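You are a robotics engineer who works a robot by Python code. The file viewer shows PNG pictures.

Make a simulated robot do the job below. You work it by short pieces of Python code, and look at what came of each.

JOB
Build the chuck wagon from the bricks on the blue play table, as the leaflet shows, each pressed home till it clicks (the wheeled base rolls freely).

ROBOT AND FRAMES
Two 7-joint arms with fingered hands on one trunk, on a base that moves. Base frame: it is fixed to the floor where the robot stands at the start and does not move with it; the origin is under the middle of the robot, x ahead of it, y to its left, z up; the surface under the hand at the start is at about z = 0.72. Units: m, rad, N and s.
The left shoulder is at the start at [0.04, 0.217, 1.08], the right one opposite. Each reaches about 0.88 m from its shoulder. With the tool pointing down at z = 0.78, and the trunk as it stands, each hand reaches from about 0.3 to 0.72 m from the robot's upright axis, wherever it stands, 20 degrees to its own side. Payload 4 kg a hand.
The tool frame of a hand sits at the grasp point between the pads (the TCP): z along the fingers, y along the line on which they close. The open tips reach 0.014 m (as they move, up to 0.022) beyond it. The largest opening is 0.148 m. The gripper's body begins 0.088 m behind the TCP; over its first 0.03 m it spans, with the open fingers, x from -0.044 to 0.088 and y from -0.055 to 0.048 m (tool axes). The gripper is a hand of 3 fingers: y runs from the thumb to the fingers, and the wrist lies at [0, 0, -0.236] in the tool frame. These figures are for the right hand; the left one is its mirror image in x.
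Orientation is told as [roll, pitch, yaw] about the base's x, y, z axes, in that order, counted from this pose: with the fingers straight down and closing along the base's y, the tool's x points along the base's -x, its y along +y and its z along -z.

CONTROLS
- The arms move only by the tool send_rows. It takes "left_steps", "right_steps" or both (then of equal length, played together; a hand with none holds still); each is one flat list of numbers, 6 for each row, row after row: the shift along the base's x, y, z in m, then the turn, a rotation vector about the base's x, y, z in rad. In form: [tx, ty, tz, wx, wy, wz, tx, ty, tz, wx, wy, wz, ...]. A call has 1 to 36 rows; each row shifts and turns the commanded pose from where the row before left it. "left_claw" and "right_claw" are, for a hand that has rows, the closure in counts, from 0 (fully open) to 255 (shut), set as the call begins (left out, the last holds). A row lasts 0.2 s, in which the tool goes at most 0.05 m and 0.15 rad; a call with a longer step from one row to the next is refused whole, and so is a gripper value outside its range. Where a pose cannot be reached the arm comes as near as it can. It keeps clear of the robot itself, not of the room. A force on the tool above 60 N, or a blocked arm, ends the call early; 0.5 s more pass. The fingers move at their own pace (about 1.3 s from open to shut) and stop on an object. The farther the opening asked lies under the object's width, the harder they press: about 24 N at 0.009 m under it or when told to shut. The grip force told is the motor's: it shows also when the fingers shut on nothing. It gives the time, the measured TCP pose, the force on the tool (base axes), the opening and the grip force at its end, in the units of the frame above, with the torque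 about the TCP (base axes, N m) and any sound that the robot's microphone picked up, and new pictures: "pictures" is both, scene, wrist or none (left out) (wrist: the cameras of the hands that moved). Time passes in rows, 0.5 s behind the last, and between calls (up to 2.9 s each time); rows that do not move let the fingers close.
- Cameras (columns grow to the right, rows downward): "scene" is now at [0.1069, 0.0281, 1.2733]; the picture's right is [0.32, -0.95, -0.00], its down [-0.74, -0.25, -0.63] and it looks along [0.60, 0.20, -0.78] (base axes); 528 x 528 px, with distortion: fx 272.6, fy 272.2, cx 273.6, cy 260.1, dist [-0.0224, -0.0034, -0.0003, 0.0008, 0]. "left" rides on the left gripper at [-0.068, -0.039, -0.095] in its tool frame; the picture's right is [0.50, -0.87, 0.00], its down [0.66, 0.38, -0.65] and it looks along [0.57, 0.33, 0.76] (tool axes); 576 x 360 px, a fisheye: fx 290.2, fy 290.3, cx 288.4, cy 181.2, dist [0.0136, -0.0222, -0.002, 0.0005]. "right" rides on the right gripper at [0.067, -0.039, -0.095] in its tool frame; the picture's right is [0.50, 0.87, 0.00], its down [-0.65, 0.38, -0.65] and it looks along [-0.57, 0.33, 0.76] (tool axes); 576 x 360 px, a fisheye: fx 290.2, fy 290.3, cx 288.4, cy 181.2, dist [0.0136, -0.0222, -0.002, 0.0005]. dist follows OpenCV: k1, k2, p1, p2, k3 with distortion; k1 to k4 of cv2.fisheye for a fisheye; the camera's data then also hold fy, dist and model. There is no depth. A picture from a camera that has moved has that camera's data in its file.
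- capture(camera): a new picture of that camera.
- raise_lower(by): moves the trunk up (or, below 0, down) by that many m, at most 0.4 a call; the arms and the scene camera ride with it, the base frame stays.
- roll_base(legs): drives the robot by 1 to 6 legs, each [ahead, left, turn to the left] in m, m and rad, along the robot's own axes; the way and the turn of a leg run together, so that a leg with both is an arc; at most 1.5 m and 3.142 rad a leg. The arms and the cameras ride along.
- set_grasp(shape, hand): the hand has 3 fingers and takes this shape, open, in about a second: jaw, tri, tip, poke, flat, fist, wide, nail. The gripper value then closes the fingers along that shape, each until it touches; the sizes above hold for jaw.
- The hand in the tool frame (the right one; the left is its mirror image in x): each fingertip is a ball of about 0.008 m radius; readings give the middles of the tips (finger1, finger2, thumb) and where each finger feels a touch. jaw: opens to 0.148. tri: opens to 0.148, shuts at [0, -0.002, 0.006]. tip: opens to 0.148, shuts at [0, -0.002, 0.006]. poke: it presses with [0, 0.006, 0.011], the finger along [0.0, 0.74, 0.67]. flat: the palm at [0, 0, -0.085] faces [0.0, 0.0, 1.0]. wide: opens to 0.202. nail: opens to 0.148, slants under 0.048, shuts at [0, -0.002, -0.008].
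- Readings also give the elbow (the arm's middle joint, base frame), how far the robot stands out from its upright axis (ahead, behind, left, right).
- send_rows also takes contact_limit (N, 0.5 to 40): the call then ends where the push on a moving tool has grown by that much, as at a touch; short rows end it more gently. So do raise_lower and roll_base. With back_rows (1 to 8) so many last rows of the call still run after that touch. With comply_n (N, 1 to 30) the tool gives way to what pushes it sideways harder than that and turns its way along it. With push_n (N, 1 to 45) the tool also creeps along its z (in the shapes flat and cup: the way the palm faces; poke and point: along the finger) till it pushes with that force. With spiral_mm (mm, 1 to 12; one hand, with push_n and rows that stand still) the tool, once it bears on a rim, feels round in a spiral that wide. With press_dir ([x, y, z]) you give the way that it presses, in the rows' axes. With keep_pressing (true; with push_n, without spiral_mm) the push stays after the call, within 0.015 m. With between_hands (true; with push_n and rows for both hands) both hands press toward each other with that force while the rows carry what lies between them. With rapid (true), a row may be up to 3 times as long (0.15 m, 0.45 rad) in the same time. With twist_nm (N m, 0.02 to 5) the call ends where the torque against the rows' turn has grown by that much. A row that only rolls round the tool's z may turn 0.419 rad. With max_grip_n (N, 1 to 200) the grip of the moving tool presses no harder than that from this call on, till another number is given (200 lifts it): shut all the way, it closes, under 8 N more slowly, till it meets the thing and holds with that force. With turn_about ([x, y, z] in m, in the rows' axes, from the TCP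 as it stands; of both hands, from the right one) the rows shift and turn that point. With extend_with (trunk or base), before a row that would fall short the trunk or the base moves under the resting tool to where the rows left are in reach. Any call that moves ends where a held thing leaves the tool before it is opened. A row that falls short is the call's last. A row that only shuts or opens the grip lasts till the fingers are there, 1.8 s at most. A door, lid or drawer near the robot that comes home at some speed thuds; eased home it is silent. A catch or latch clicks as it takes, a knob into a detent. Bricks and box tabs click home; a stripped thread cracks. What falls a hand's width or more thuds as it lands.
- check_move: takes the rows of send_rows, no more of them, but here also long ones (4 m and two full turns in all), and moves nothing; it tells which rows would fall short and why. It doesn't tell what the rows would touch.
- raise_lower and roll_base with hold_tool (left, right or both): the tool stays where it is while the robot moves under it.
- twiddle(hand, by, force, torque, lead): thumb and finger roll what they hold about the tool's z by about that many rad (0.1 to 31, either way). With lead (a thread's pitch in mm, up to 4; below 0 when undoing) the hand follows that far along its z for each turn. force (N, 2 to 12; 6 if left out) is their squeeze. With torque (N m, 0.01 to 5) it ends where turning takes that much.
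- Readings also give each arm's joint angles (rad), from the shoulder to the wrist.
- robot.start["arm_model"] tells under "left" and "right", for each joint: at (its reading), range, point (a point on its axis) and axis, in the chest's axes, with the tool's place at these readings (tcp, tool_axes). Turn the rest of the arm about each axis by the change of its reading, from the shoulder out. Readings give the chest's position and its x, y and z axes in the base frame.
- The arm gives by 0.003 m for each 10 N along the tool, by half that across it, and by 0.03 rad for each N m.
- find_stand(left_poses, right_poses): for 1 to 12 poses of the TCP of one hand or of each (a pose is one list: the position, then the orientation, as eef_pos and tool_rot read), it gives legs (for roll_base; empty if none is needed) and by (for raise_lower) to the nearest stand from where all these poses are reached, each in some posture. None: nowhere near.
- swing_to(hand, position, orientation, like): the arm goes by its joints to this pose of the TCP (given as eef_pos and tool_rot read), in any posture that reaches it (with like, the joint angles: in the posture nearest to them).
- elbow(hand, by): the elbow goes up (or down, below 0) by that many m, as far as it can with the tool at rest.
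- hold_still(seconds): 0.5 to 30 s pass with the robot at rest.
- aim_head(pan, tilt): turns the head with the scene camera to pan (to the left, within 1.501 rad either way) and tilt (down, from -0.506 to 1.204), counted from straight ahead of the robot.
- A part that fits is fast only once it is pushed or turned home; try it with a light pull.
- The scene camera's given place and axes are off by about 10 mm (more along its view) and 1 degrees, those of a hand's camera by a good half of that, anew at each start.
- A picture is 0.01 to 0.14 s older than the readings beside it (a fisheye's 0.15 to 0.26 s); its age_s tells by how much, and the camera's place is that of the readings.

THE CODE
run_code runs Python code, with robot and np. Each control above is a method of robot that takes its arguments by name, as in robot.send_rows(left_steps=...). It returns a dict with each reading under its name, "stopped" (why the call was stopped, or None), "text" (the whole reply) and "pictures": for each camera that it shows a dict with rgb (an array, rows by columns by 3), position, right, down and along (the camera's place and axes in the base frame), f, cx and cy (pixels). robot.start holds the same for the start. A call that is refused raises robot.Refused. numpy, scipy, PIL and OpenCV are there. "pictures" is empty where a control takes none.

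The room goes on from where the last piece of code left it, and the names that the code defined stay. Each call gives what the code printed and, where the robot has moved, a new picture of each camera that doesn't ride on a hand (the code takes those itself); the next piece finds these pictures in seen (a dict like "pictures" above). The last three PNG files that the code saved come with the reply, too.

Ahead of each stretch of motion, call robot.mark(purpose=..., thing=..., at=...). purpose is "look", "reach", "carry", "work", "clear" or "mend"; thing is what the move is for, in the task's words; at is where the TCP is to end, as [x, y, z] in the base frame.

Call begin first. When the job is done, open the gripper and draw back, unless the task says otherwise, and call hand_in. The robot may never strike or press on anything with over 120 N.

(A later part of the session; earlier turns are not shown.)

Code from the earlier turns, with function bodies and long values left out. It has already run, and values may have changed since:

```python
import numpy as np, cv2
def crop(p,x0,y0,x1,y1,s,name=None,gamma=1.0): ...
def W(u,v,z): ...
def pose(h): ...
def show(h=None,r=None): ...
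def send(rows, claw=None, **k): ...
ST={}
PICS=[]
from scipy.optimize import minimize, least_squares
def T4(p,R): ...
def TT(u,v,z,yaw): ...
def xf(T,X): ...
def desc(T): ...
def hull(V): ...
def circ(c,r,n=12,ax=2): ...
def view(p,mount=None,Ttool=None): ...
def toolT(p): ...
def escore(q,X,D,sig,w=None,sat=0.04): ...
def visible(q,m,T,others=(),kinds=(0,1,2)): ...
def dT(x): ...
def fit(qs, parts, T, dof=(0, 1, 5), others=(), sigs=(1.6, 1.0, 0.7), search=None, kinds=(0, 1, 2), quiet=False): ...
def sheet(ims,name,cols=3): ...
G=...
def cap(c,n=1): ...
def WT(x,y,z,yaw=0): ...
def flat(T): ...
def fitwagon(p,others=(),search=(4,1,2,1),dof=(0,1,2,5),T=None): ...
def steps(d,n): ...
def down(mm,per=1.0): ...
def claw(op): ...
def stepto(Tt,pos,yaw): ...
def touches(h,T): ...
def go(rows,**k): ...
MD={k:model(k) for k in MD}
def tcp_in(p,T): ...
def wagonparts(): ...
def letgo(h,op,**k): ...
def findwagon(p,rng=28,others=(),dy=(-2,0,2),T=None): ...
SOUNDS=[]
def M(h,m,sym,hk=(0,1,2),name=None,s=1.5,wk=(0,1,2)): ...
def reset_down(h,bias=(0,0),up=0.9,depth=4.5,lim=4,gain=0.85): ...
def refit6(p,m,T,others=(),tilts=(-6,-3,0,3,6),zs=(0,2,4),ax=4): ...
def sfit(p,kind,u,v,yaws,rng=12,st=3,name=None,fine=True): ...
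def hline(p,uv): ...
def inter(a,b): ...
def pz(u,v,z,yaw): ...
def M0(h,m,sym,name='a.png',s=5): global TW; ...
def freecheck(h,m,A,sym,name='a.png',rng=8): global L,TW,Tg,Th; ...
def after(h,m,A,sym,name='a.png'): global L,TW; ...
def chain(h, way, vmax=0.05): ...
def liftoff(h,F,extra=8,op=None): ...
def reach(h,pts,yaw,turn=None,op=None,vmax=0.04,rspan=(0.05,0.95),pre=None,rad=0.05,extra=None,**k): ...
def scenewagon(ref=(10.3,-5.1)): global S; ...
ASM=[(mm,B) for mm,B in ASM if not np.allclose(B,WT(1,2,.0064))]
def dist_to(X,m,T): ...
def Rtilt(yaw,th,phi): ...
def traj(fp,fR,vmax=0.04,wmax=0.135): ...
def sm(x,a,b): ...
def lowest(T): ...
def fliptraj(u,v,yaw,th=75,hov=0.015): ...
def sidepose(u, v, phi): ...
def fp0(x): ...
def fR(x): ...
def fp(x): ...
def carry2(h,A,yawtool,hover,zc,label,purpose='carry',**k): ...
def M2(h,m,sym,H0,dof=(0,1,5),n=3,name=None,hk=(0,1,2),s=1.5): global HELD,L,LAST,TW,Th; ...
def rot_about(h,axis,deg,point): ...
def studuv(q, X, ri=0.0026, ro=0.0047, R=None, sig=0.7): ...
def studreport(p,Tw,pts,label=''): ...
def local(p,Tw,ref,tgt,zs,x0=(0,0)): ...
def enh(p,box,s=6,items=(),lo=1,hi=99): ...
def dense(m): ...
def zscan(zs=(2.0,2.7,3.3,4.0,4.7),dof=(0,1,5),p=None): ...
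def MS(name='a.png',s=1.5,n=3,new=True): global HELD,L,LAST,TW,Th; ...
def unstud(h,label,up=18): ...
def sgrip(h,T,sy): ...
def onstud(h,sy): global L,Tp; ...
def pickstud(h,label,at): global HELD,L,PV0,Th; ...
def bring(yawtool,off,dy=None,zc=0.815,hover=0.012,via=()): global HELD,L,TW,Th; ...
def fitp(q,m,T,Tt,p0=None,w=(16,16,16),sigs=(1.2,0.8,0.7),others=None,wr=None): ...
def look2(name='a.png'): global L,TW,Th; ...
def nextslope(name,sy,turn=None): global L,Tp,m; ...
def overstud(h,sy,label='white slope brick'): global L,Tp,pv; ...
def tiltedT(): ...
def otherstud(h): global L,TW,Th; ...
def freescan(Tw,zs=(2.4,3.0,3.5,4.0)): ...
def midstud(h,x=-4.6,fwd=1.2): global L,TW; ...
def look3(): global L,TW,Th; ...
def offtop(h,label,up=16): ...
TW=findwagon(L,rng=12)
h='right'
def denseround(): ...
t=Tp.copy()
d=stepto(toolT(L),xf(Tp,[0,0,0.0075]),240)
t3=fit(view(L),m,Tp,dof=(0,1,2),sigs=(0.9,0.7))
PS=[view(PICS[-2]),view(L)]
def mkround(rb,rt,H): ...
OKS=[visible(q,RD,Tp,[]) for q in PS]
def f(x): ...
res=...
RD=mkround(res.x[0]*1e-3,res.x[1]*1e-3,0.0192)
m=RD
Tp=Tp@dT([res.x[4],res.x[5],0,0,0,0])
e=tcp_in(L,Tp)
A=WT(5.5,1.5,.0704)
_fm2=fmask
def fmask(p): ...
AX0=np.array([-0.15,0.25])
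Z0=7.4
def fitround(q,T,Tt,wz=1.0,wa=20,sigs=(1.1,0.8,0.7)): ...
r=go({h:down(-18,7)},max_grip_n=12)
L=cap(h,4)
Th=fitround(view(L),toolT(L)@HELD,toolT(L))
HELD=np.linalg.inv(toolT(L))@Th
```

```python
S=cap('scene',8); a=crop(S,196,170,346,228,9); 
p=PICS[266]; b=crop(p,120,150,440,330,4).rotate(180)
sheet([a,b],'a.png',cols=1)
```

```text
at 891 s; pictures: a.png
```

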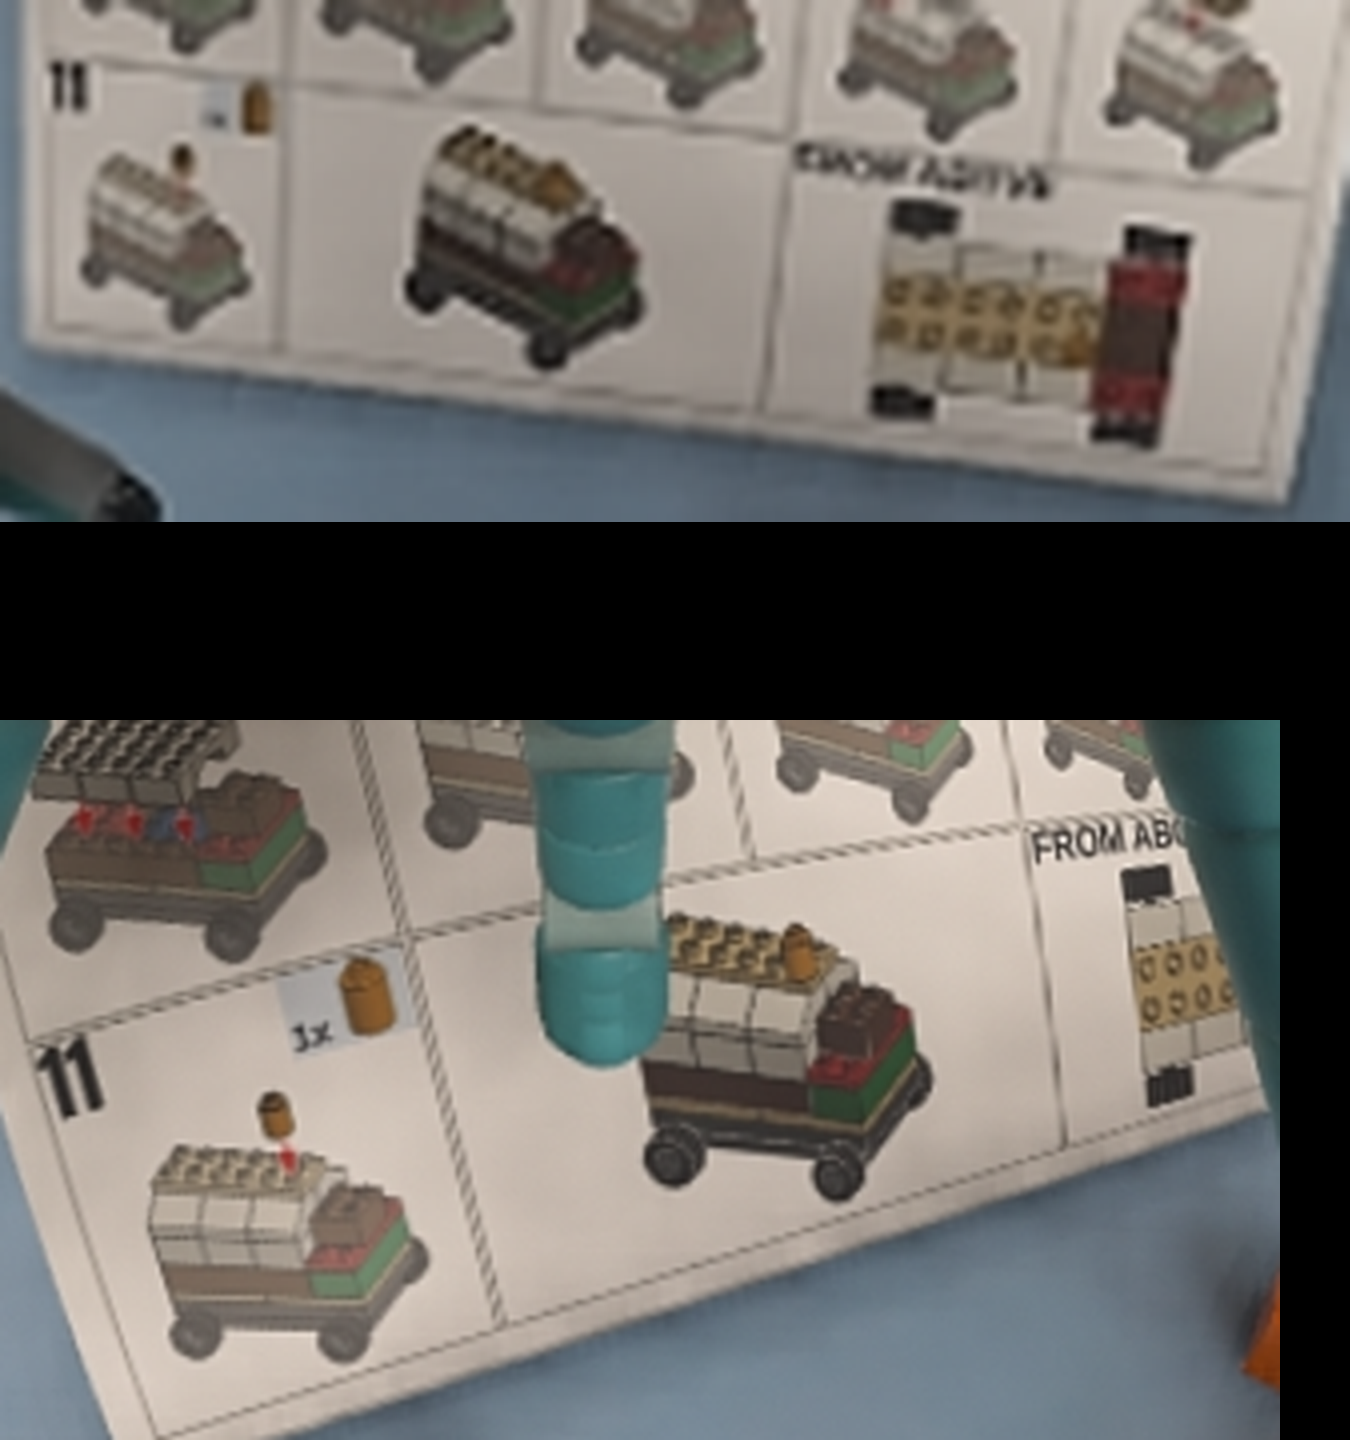

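```python
Z0=6.8
d=desc(TW); TW=TT(d[0]*1e-3,d[1]*1e-3,0.7517,d[5])
Tt=toolT(L); goal=xf(TW@A,[0,0,0.014]); tgt=goal+(Tt[:3,3]-Th[:3,3]); p0=Tt[:3,3]
r=reach(h,[np.r_[p0[:2],0.80],W(0.60,-0.25,0.86),tgt+[0,0,0.015],tgt],242,vmax=0.036)
def MR(name='a.png',rng=None):
    global L,TW,Th,HELD,LAST
    L=cap(h,4); q=view(L); Tt=toolT(L); Th=fitround(q,Tt@HELD,Tt); HELD=np.linalg.inv(Tt)@Th; o=[(m,Th)]
    if rng: TW=findwagon(L,rng=rng,others=o,dy=(-6,-4,-2,0,2,4,6))
    else: TW=fitwagon(L,others=o,search=(1.5,0.75,0.5,0.5))
    Pl=[(mm,B) for mm,B in ASM if mm['kind']=='p26']; t=fit(q,Pl,TW,dof=(0,1,2,5),sigs=(0.9,0.7),others=o)
    off=xf(np.linalg.inv(t@A),Th[:3,3])*1000; off2=xf(np.linalg.inv(TW@A),Th[:3,3])*1000; print('OFF plate',off.round(2),'wagon',off2.round(2))
    LAST=dict(off=(off+off2)/2,off1=off); enh(L,(200,20,380,210),5,[(m,Th)]+wagonparts(),lo=0.3,hi=99.7).save(name)
MR(rng=8)
```

```text
turn 2 rows 13
{'right': 'every row is in reach'}
right uvz [ 0.4389 -0.1785  0.842 ] rpy [   0.52    0.11 -118.08] F [-0.5, 0.1, 0.6] T [0.02, 0.02, -0.04] open 0.0131 grip 12.4 j [1.717, 0.801, -1.751, 2.391, -2.101, 1.744, -1.438]
    tips [[0.0116, 0.0058, -0.0084], [-0.0112, 0.0059, -0.0084], [-0.0005, -0.014, -0.0086]] {'right_touch': [[0.0066, 0.004, -0.0081], [-0.0066, 0.0035, -0.0075], [-0.0001, -0.0084, -0.008]]}
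t 894.0 stopped None
round score 0.842 n 103 bottom [-0.08 -0.06  6.72] axis [-0.23  0.08 -9.28] tilt [ 0.56 -0.31]
fit base [ 445.73 -151.85  751.76    0.      0.    -88.01] n 648 score 0.838
fit p26 [ 445.75 -152.52  751.1     0.      0.    -88.02] n 226 score 0.792
OFF plate [ 1.31  0.65 14.31] wagon [ 1.98  0.65 13.65]
at 894 s; pictures: scene, a.png
```

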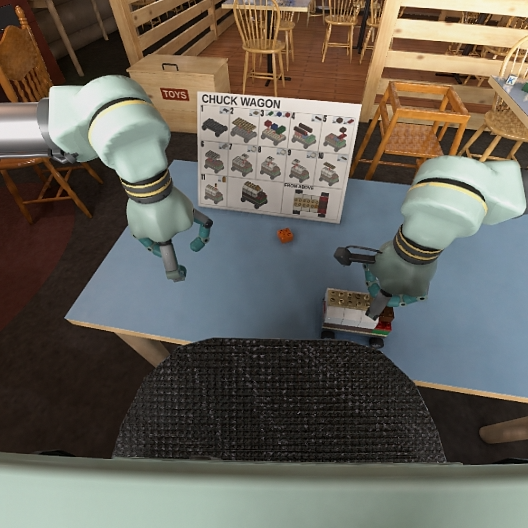

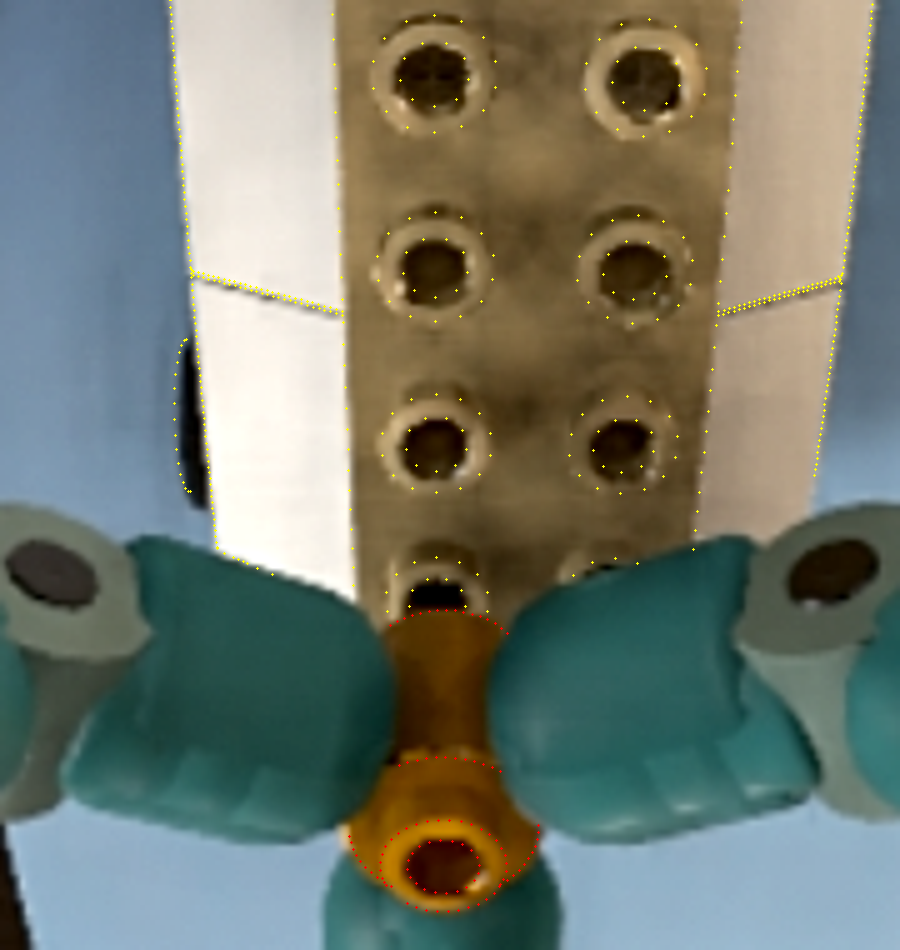

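```python
def stepR(z,gain=1.0,bias=(0,0)):
    o=LAST['off']; return np.r_[TW[:3,:3]@np.array([(bias[0]-o[0])*gain,(bias[1]-o[1])*gain,z-o[2]])*1e-3,0,0,0]
c=stepR(6.3); rows=steps(c,3); rows[:,:2]=np.outer([0.6,0.4,0],c[:2]); go({h:rows}); MR()
```

```text
round score 0.833 n 104 bottom [0.17 0.2  6.92] axis [-0.25 -0.03 -9.07] tilt [ 0.72 -1.78]
fit base [ 446.72 -153.21  751.95    0.      0.    -88.09] n 615 score 0.798
fit p26 [ 446.79 -153.88  751.11    0.      0.    -88.  ] n 215 score 0.705
OFF plate [-1.54 -0.17  6.14] wagon [-0.86 -0.08  5.29]
at 895 s; pictures: scene, a.png
```

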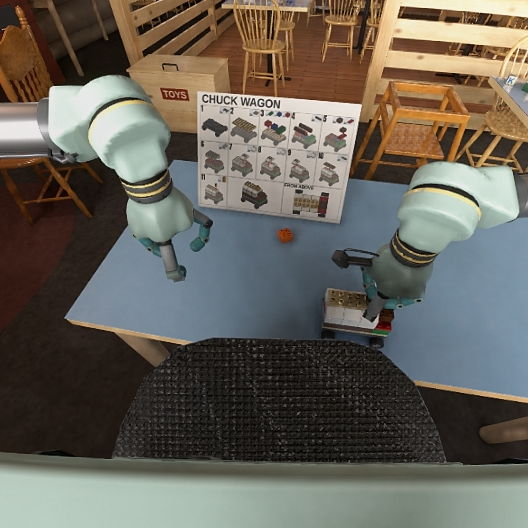

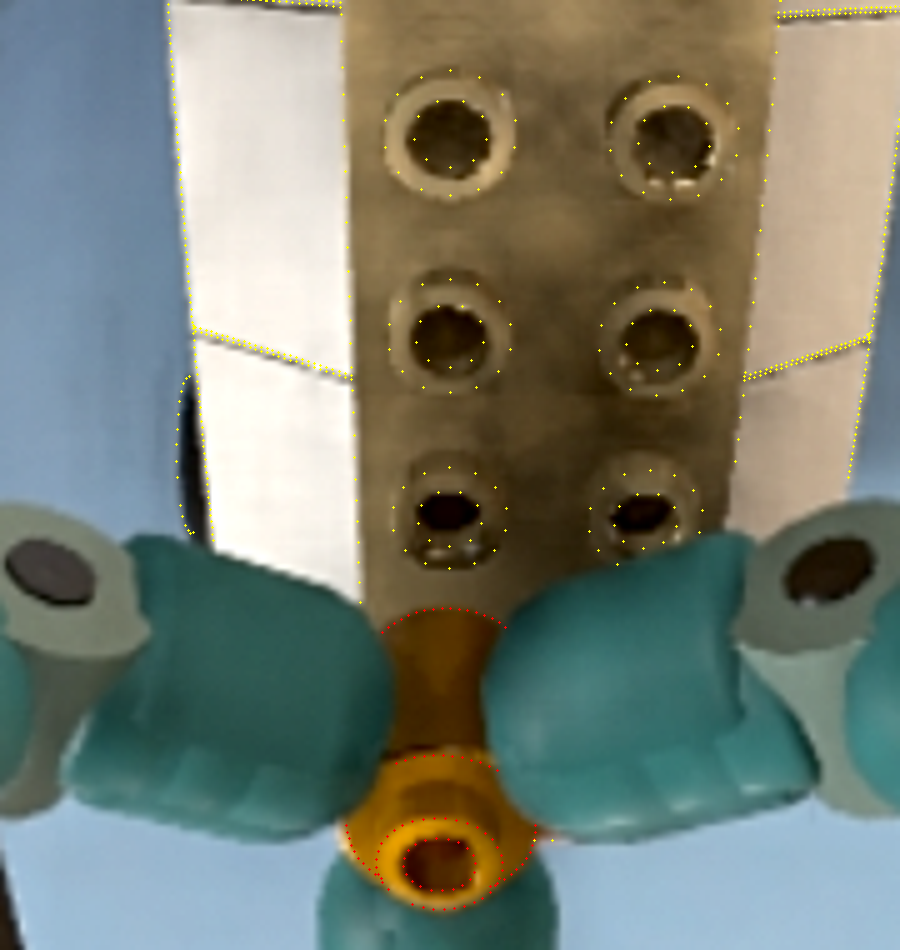

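```python
LAST['off']=np.array([-1.0,-0.1,5.5]); go({h:np.r_[[stepR(5.6)]]}); MR()
```

```text
round score 0.823 n 104 bottom [0.25 0.45 6.86] axis [-0.27 -0.01 -9.13] tilt [ 0.55 -2.66]
fit base [ 446.55 -153.25  752.17    0.      0.    -88.06] n 615 score 0.797
fit p26 [ 446.57 -153.85  751.72    0.      0.    -87.97] n 213 score 0.687
OFF plate [-1.45  0.29  5.49] wagon [-0.84  0.33  5.03]
at 895 s; pictures: scene, a.png
```

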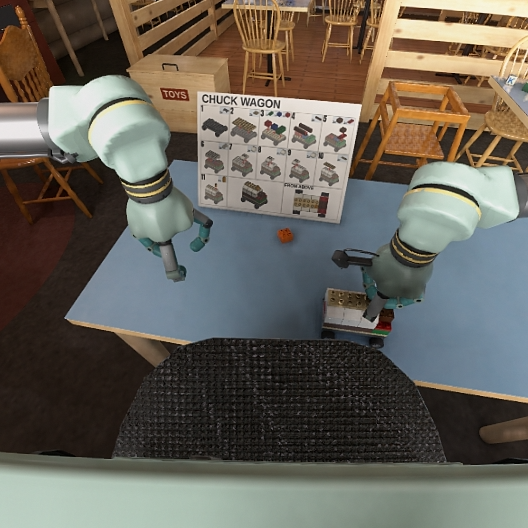

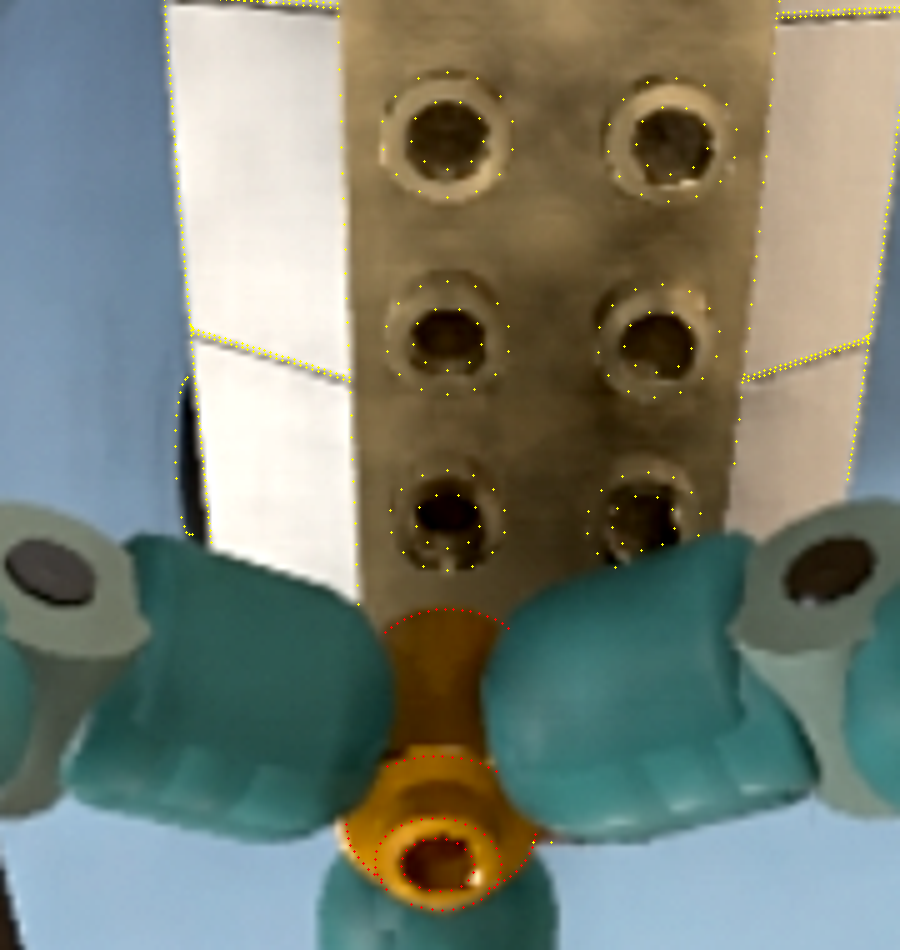

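```python
print(ST['right_wrist_force'])
LAST['off']=np.array([-0.95,0.2,5.2]); r=go({h:np.r_[[stepR(5.8)]]}); show(h,r); MR()
```

```text
[0.3, -0.1, -0.2]
right uvz [ 0.438  -0.176   0.8351] rpy [   0.17    0.11 -118.08] F [0.3, 0.2, -1.2] T [0.02, 0.03, -0.03] open 0.013 grip 11.9 j [1.702, 0.798, -1.759, 2.389, -2.119, 1.733, -1.431]
    tips [[0.0116, 0.0058, -0.0084], [-0.0112, 0.0059, -0.0084], [-0.0005, -0.014, -0.0086]] {'right_touch': [[0.0074, 0.003, -0.0079], [-0.0072, 0.0028, -0.0086], [-0.0001, -0.009, -0.0092]]}
t 895.8 stopped None
round score 0.845 n 104 bottom [0.07 0.32 6.86] axis [-0.29 -0.04 -9.13] tilt [ 0.32 -2.07]
fit base [ 445.85 -153.23  752.96    0.      0.    -88.04] n 614 score 0.810
fit p26 [ 445.92 -153.9   752.21    0.      0.    -87.92] n 211 score 0.716
OFF plate [-1.12 -0.02  5.9 ] wagon [-0.43  0.08  5.15]
at 896 s; pictures: scene, a.png
```

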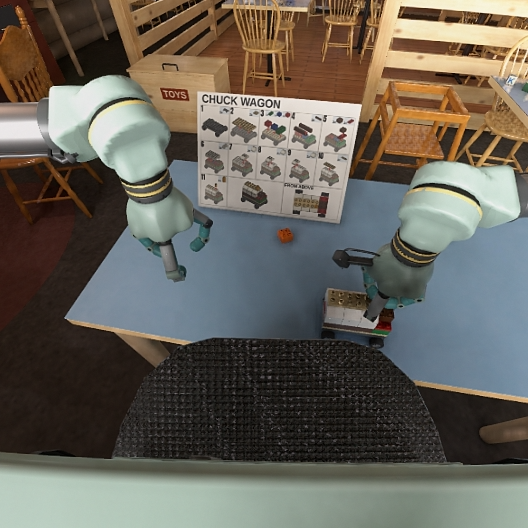

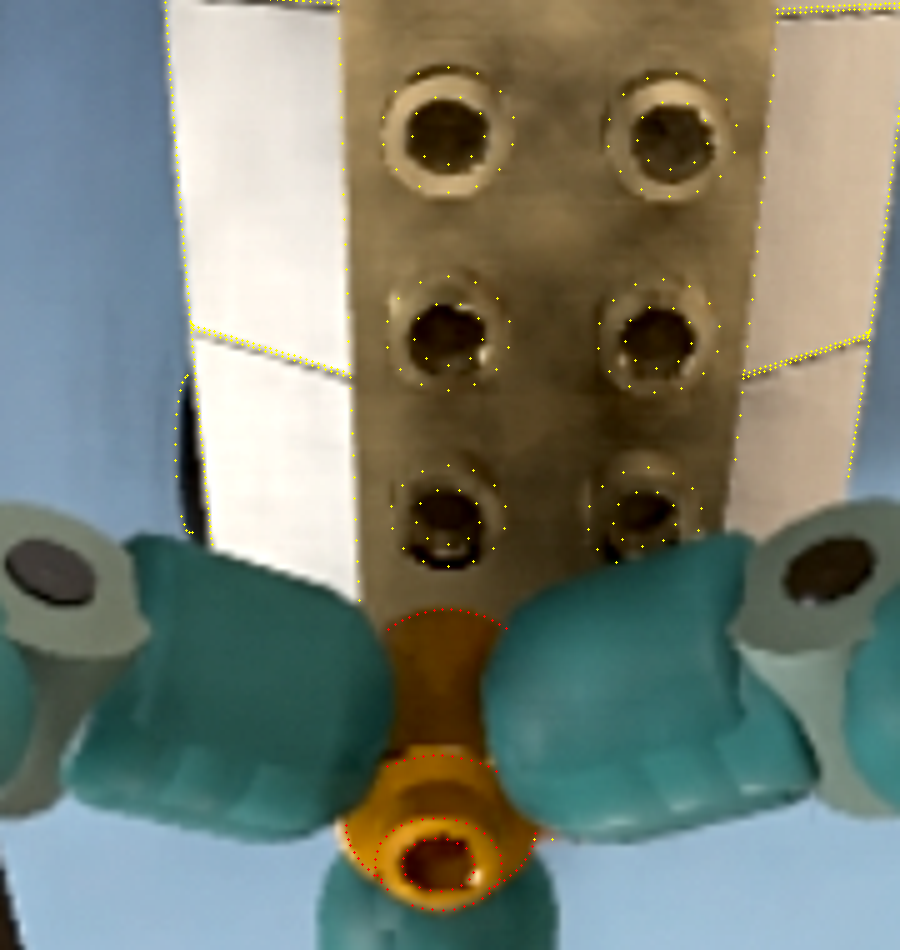

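```python
r=send({h:down(7,0.7)},contact_limit=2.5); show(h,r); print(r.get('heard')); MR(); touches(h,HELD)
```

```text
STOPPED stopped in row 7 (right hand): the force on the tool changed by as much as was asked; the commanded pose now lies on the row's line, as far along as the tool got
right uvz [ 0.4387 -0.1792  0.8344] rpy [   0.17    0.11 -118.08] F [-0.2, -0.5, 0.8] T [-0.02, 0.01, 0.02] open 0.0129 grip 11.6 j [1.698, 0.801, -1.763, 2.389, -2.124, 1.731, -1.433]
    tips [[0.0116, 0.0058, -0.0084], [-0.0112, 0.0059, -0.0084], [-0.0005, -0.014, -0.0086]] {'right_touch': [[0.0062, 0.0029, -0.0075], [-0.0066, 0.0031, -0.0083], [-0.0006, -0.0077, -0.0091]]}
t 897.7 stopped stopped in row 7 (right hand): the force on the tool changed by as much as was asked; the commanded pose now lies on the row's line, as far along as the tool got
None
round score 0.813 n 106 bottom [0.43 0.31 6.71] axis [-0.29 -0.05 -9.27] tilt [ 1.34 -2.81]
fit base [ 446.63 -154.46  753.33    0.      0.    -88.02] n 608 score 0.825
fit p26 [ 446.61 -154.21  752.12    0.      0.    -88.13] n 207 score 0.677
OFF plate [0.57 0.52 4.64] wagon [0.3  0.47 3.43]
   tip [11.5  6.5 14.5] touch [ 6.   3.7 13.9]
   tip [ -1.3 -12.4  15.5] touch [-1.  -7.  15.2]
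   tip [-11.7   7.7  15.7] touch [-6.5  4.1 16. ]
at 898 s; pictures: scene, a.png
```

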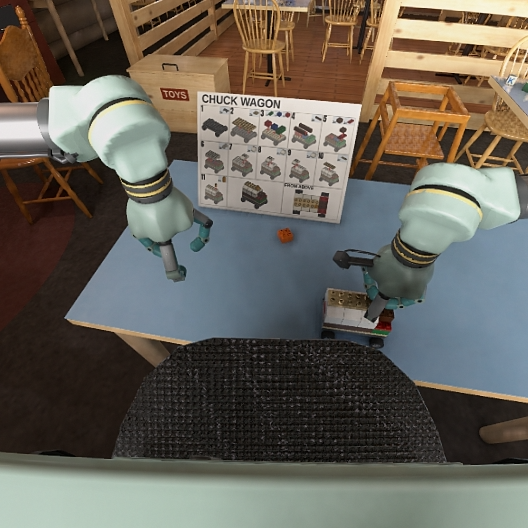

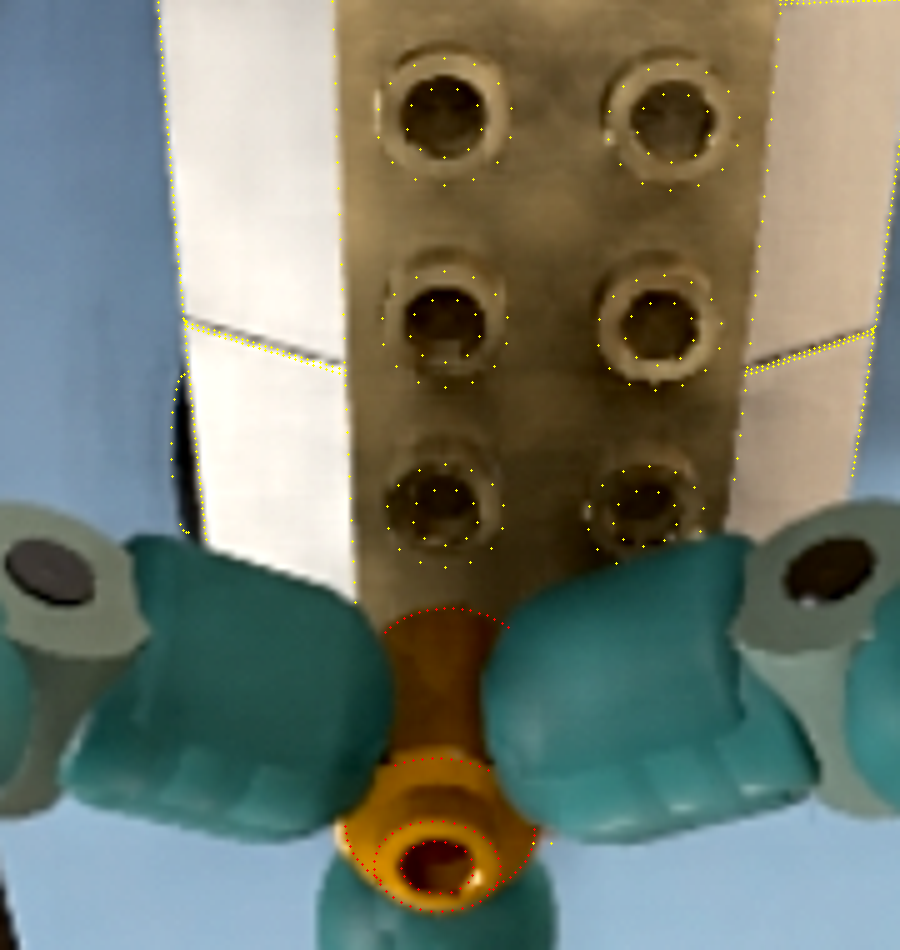

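```python
L=cap(h,8); q=view(L); o=[(m,Th)]; Tt=toolT(L)
c=[fit(q,ASM,TW@dT([x,0,z,0,0,0]),dof=(0,1,2,5),sigs=(0.8,0.7),others=o) for x,z in ((-0.6,0),(-1.0,-0.5),(-0.3,-0.6))]
for t in c: print((xf(np.linalg.inv(t@A),Th[:3,3])*1000).round(2))
TW=c[0]
t6=fit(q,ASM,TW,dof=range(6),sigs=(0.8,0.7),others=o); print('6dof',(xf(np.linalg.inv(t6@A),Th[:3,3])*1000).round(2))
Th2=fitround(q,Tt@T4(HELD[:3,3],HELD[:3,:3]),Tt); print((xf(np.linalg.inv(TW@A),Th2[:3,3])*1000).round(2))
sheet([enh(L,(255,110,325,210),9,lo=0,hi=100),enh(L,(255,110,325,210),9,[(m,TW@A@dT([0,0,3.5,0,0,0]))]+wagonparts(),lo=0,hi=100)],'a.png',cols=2)
```

```text
fit base [ 446.63 -154.46  753.33    0.      0.    -88.02] n 609 score 0.827
fit base [ 446.59 -153.58  752.96    0.      0.    -88.08] n 607 score 0.828
fit base [ 446.63 -154.47  753.31    0.      0.    -88.01] n 608 score 0.827
[0.3  0.47 3.43]
[1.19 0.5  3.8 ]
[0.29 0.46 3.45]
fit base [ 446.8  -156.09  753.26    0.1    -1.47  -88.01] n 612 score 0.848
6dof [0.55 0.48 2.91]
round score 0.812 n 108 bottom [0.41 0.33 6.7 ] axis [-0.29 -0.05 -9.28] tilt [ 1.28 -2.82]
[0.32 0.48 3.44]
at 898 s; pictures: a.png
```

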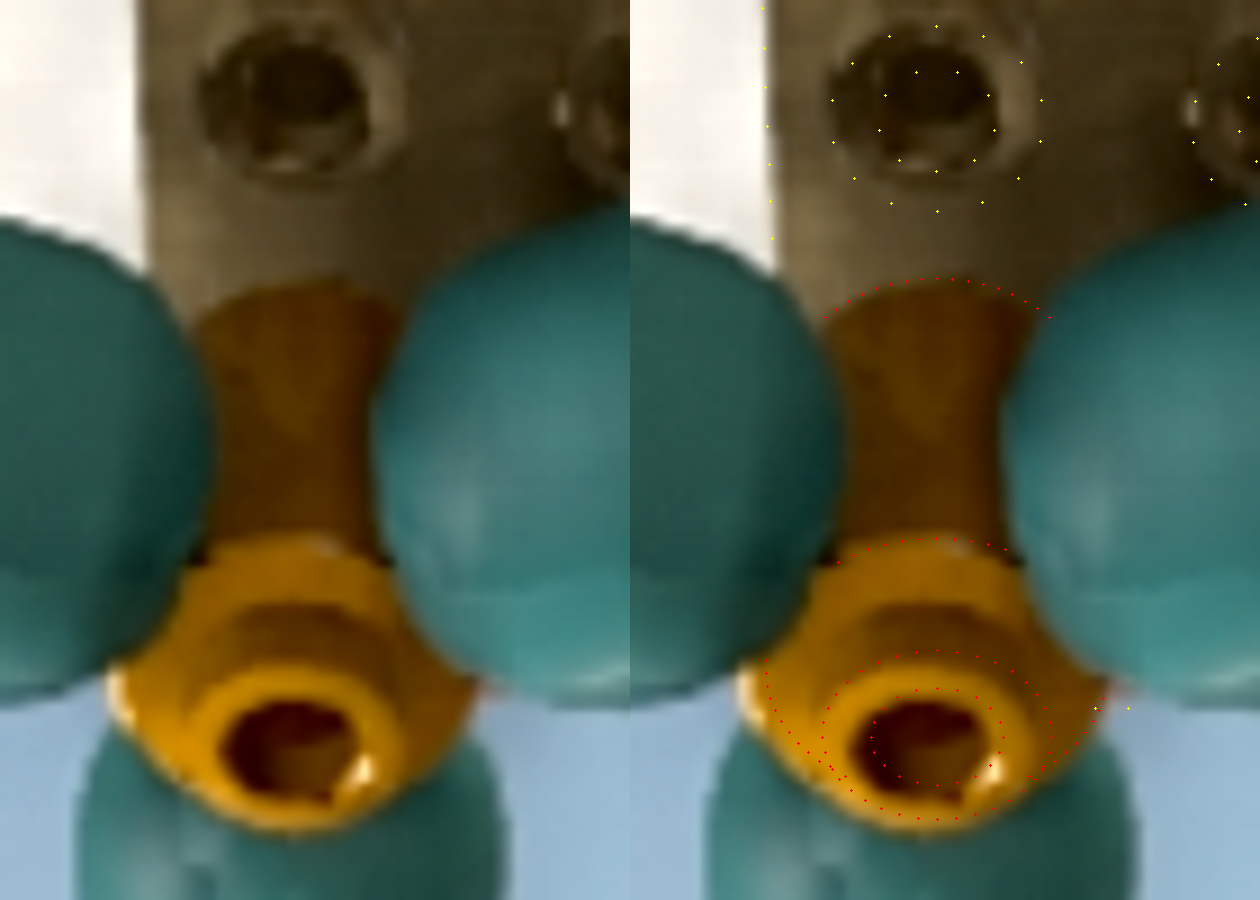

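```python
TW=c[1]; d=TW[:3,:3]@np.array([-1.0,-0.1,0])*1e-3
r=go({h:np.r_[[[0,0,0.0026,0,0,0]],[np.r_[d+[0,0,0.0004],0,0,0]]]})
r=send({h:down(7,0.7)},contact_limit=2.5); show(h,r); print(r.get('heard'))
def MR2():
    global L,TW,Th,HELD
    L=cap(h,6); q=view(L); Tt=toolT(L); Th=fitround(q,Tt@HELD,Tt); HELD=np.linalg.inv(Tt)@Th; o=[(m,Th)]
    t=fit(q,ASM,TW,dof=(0,1,2,5),search=(2,0.5,0,1),sigs=(1.6,1.3),others=o); print('soft',(xf(np.linalg.inv(t@A),Th[:3,3])*1000).round(2))
    TW=fit(q,ASM,t,dof=(0,1,2,5),sigs=(1.0,),others=o); print('fine',(xf(np.linalg.inv(TW@A),Th[:3,3])*1000).round(2),'tcp',tcp_in(L,TW@A).round(2))
    sheet([enh(L,(255,110,325,210),9,lo=0,hi=100),enh(L,(255,110,325,210),9,[(m,TW@A@dT([0,0,3.0,0,0,0]))]+wagonparts(),lo=0,hi=100)],'a.png',cols=2)
MR2()
```

```text
STOPPED stopped in row 7 (right hand): the force on the tool changed by as much as was asked; the commanded pose now lies on the row's line, as far along as the tool got
right uvz [ 0.4379 -0.1768  0.8336] rpy [   0.17    0.11 -118.08] F [0.9, -0.1, 1.6] T [0.03, 0.01, 0.0] open 0.0128 grip 11.9 j [1.698, 0.798, -1.761, 2.391, -2.124, 1.731, -1.428]
    tips [[0.0116, 0.0058, -0.0084], [-0.0112, 0.0059, -0.0084], [-0.0005, -0.014, -0.0086]] {'right_touch': [[0.0066, 0.0029, -0.0076], [-0.0056, 0.0026, -0.0081], [-0.001, -0.008, -0.0085]]}
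t 900.2 stopped stopped in row 7 (right hand): the force on the tool changed by as much as was asked; the commanded pose now lies on the row's line, as far along as the tool got
None
round score 0.874 n 107 bottom [0.04 0.56 6.72] axis [-0.26 -0.02 -9.27] tilt [-0.37 -2.56]
fit base [ 446.88 -152.8   752.65    0.      0.    -88.02] n 609 score 0.901
soft [-0.07 -0.31  3.76]
fit base [ 446.89 -152.89  752.63    0.      0.    -88.03] n 609 score 0.889
fine [-0.15 -0.31  3.78] tcp [-0.4  -0.84 10.49]
at 900 s; pictures: scene, a.png
```

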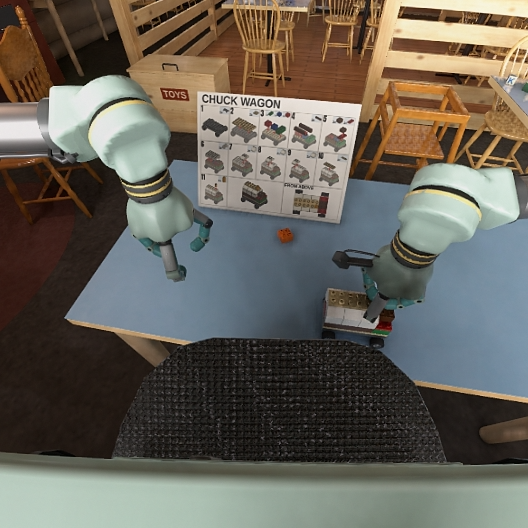

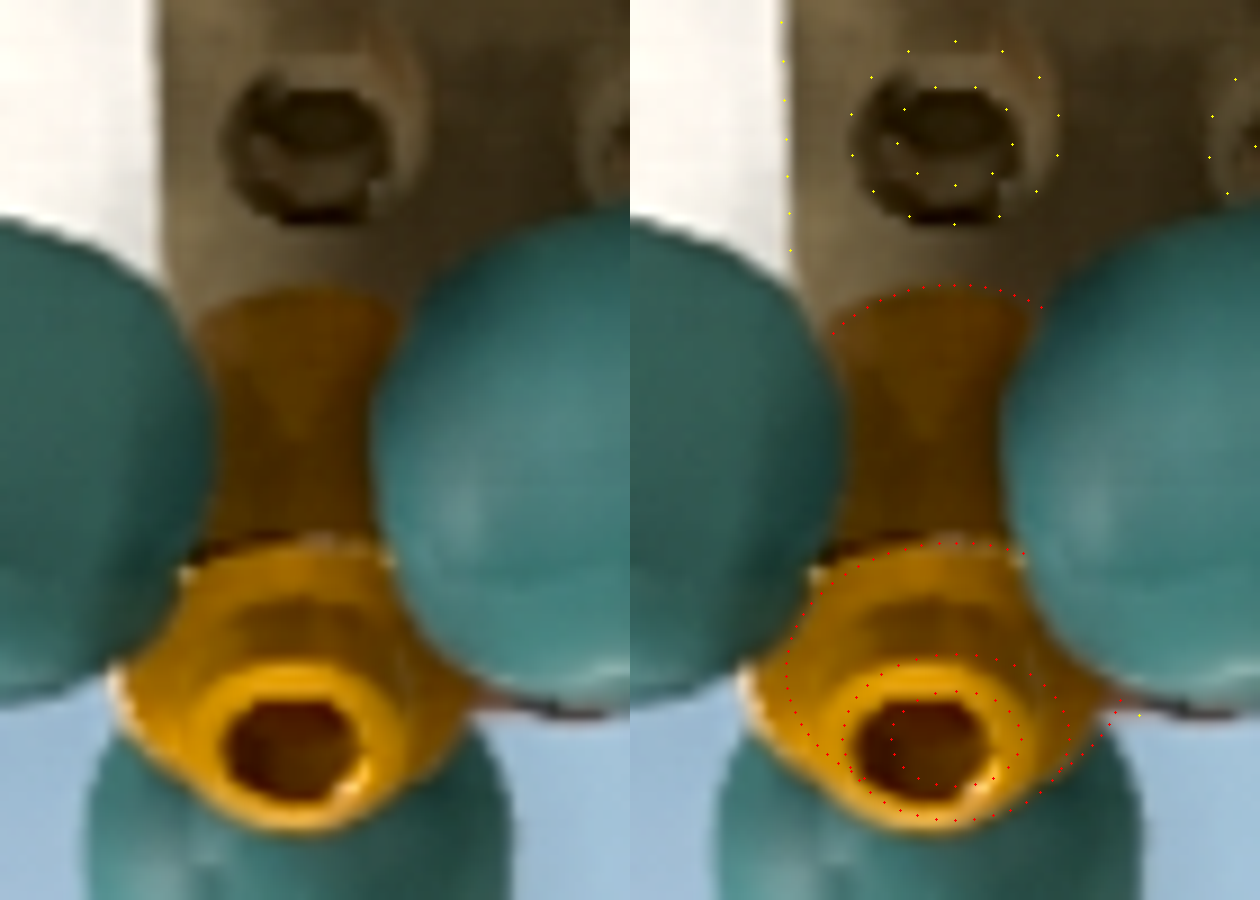

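```python
d=TW[:3,:3]@np.array([0,0.9,0])*1e-3
robot.mark(purpose='work',thing='yellow round brick',at=xf(TW@A,[0,0,0.0067]).tolist())
r=send({h:np.r_[[np.r_[d*0.6+[0,0,0.0002],0,0,0]],[np.r_[d*0.4+[0,0,-0.0006],0,0,0]],down(1.6,0.8),np.zeros((1,6))]}); show(h,r); print(r.get('heard')); MR2()
```

```text
right uvz [ 0.44   -0.1788  0.8327] rpy [   0.17    0.11 -118.08] F [-1.2, -0.6, 1.5] T [-0.02, -0.03, 0.03] open 0.0128 grip 12.2 j [1.695, 0.798, -1.765, 2.386, -2.126, 1.73, -1.431]
    tips [[0.0116, 0.0058, -0.0084], [-0.0112, 0.0059, -0.0084], [-0.0005, -0.014, -0.0086]] {'right_touch': [[0.0072, 0.003, -0.0084], [-0.0063, 0.0033, -0.0078], [-0.0001, -0.0076, -0.0081]]}
t 901.3 stopped None
None
round score 0.828 n 105 bottom [0.15 0.33 6.73] axis [-0.26 -0.   -9.26] tilt [ 0.57 -2.03]
fit base [ 447.31 -152.93  752.31    0.      0.    -88.02] n 607 score 0.883
soft [0.67 0.63 3.03]
fit base [ 447.31 -153.01  752.33    0.      0.    -88.03] n 607 score 0.877
fine [0.6  0.63 3.  ] tcp [0.57 0.25 9.73]
at 901 s; pictures: scene, a.png
```

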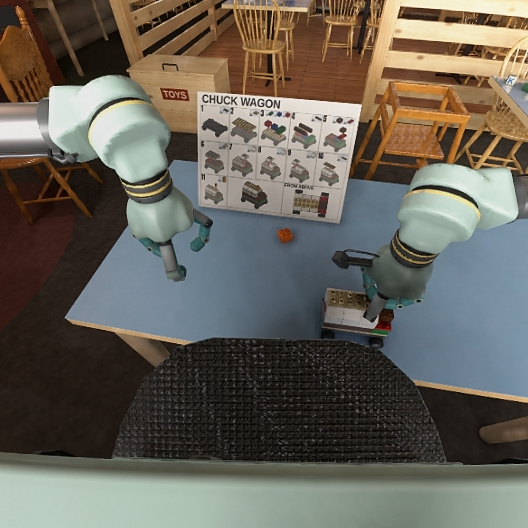

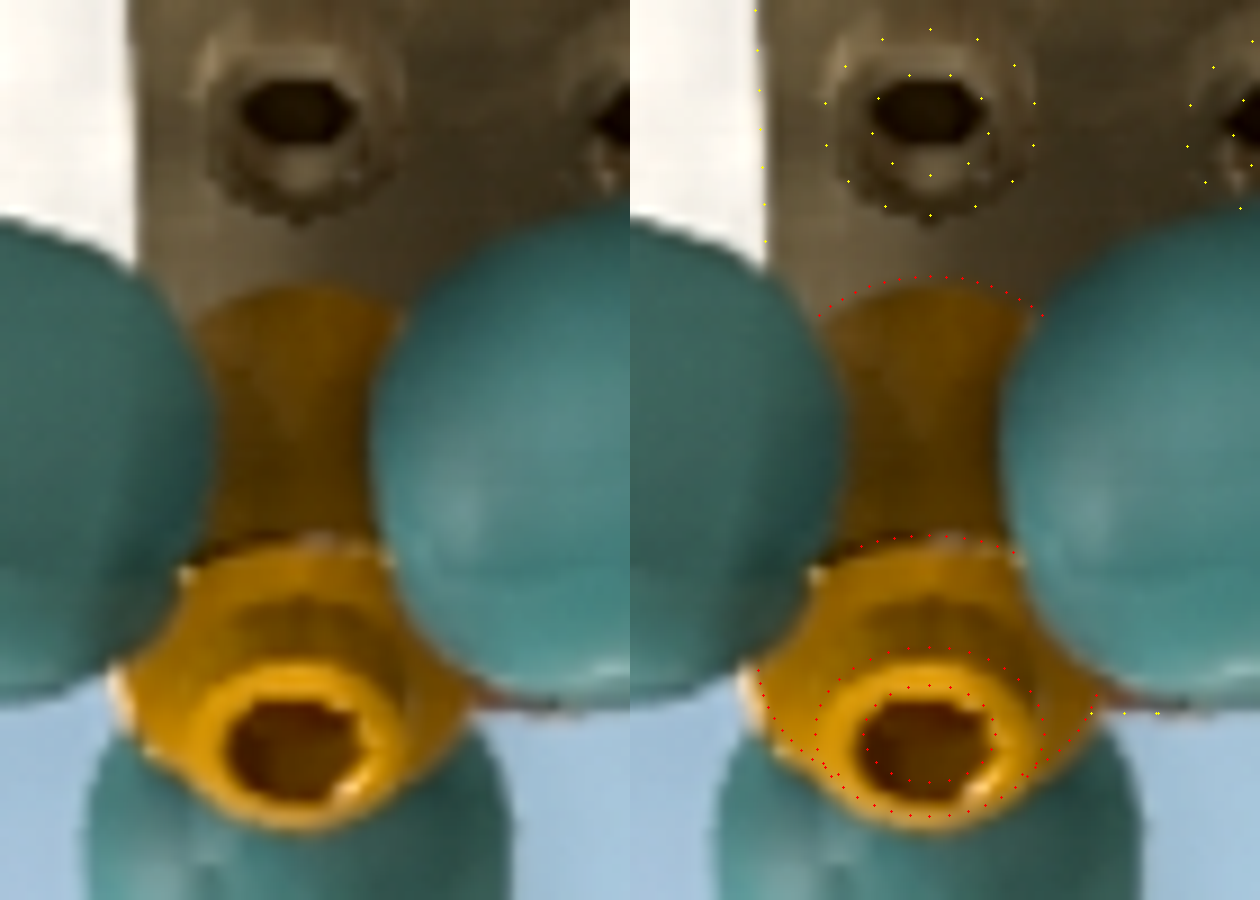

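```python
r=send({h:np.r_[down(8,1.6),np.zeros((2,6))]},max_grip_n=18); show(h,r); print('HEARD',r.get('heard')); 
L=cap(h,4); TW=fitwagon(L,others=[(m,Th)],search=(3,1,1,1)); print(tcp_in(L,TW@A).round(2)); touches(h,np.linalg.inv(toolT(L))@TW@A)
sheet([enh(L,(255,110,325,220),8,lo=0,hi=100),enh(L,(255,110,325,220),8,[(m,TW@A)]+wagonparts(),lo=0,hi=100)],'a.png',cols=2)
```

```text
## heard click
right uvz [ 0.4401 -0.1773  0.8279] rpy [   0.52    0.29 -118.08] F [-0.3, -0.4, 12.3] T [-0.03, -0.01, -0.02] open 0.0137 grip 18.3 j [1.686, 0.798, -1.77, 2.386, -2.14, 1.723, -1.428]
    tips [[0.0118, 0.0062, -0.0102], [-0.0112, 0.0059, -0.0084], [-0.0006, -0.0133, -0.0104]] {'right_touch': [[0.0063, 0.003, -0.0059], [-0.0062, 0.0039, -0.0064], [0.0001, -0.0076, -0.0059]], 'heard': 'click'}
t 902.8 stopped None
HEARD click
fit base [ 447.38 -152.62  752.59    0.      0.    -88.1 ] n 598 score 0.806
[0.42 0.26 5.58]
   tip [-6.7 11.4 15.9] touch [-3.5  5.9 11.5]
   tip [13.1 -0.3 14. ] touch [ 7.7  0.5 12. ]
   tip [ -5.7 -11.7  15.9] touch [-3.5 -6.3 11.4]
at 903 s; pictures: scene, a.png
```

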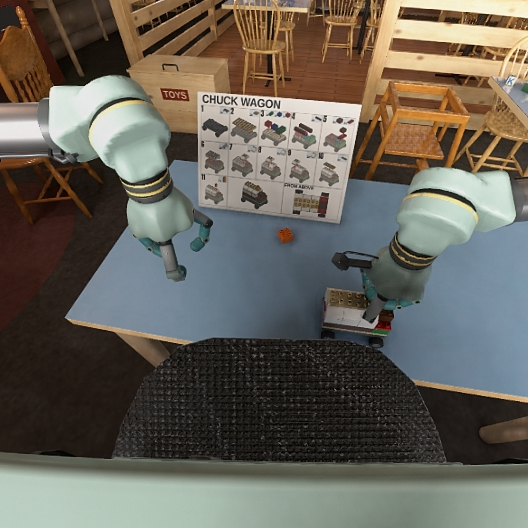

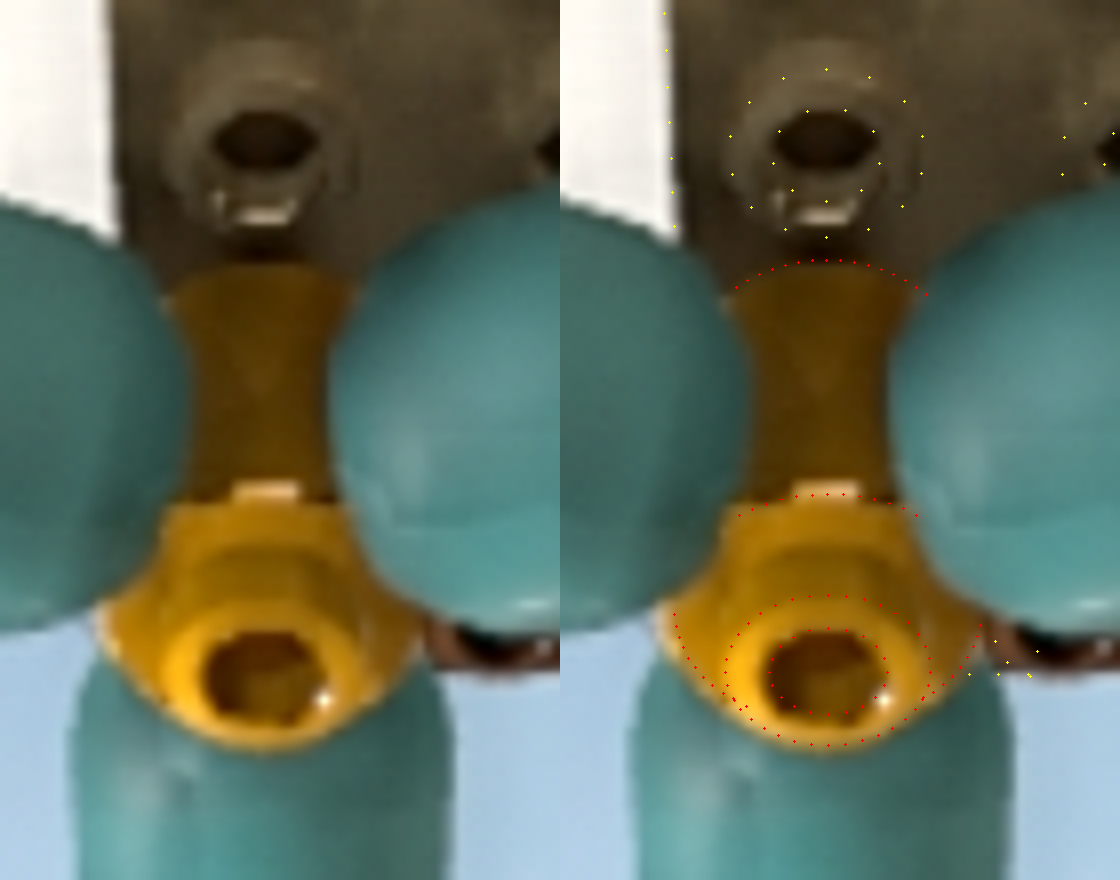

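```python
import inspect
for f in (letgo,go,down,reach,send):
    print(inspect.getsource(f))
print(pose('right'))
print(SOUNDS[-5:])
```

```text
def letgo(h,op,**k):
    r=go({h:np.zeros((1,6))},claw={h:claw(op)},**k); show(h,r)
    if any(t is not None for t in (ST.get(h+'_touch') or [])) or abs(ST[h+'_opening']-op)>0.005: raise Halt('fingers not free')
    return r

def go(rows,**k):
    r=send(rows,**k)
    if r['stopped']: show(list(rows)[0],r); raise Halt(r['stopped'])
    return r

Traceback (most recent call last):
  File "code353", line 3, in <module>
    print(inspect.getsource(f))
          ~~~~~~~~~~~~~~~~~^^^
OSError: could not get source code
at 903 s; pictures: none, as the robot has not moved
```

```python
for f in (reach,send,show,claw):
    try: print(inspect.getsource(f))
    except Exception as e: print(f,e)
print(down(-40,10)[:3], down(-40,10).shape)
print(pose('right'))
print(SOUNDS[-5:])
print({k:v for k,v in ST.items() if k.startswith('right')})
```

```text
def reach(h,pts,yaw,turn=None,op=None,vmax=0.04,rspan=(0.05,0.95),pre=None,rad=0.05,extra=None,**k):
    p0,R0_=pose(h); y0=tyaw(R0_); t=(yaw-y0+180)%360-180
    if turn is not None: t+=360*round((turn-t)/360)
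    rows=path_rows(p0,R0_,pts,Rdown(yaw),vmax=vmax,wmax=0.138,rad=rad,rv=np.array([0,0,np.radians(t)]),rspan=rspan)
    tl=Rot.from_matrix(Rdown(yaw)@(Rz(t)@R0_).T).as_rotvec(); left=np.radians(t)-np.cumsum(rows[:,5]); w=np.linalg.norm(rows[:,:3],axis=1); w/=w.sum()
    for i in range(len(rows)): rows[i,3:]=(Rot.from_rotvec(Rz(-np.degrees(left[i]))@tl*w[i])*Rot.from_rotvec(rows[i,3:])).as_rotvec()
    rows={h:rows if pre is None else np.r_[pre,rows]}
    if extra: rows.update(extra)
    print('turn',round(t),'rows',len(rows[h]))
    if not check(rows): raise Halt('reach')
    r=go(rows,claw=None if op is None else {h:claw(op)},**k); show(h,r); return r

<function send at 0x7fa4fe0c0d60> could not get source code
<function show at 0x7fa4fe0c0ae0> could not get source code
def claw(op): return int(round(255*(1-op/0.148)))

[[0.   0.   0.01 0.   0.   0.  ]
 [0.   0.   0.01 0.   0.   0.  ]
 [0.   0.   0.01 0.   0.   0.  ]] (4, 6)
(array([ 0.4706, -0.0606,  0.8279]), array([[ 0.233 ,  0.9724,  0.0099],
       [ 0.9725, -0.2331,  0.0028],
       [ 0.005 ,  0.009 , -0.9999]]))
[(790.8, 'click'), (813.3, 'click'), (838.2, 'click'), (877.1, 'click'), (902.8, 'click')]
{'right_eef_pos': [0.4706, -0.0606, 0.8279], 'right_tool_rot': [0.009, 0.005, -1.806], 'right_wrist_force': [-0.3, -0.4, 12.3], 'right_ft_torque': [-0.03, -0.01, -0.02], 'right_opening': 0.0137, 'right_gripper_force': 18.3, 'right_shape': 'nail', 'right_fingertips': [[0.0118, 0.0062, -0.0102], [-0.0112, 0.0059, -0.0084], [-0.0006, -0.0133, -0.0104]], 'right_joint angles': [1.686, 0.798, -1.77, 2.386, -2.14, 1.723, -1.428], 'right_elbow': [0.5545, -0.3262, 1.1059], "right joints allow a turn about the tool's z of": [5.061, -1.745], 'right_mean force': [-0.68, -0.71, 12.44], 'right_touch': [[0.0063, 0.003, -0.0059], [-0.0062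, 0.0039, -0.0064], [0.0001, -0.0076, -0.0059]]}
at 903 s; pictures: none, as the robot has not moved
```

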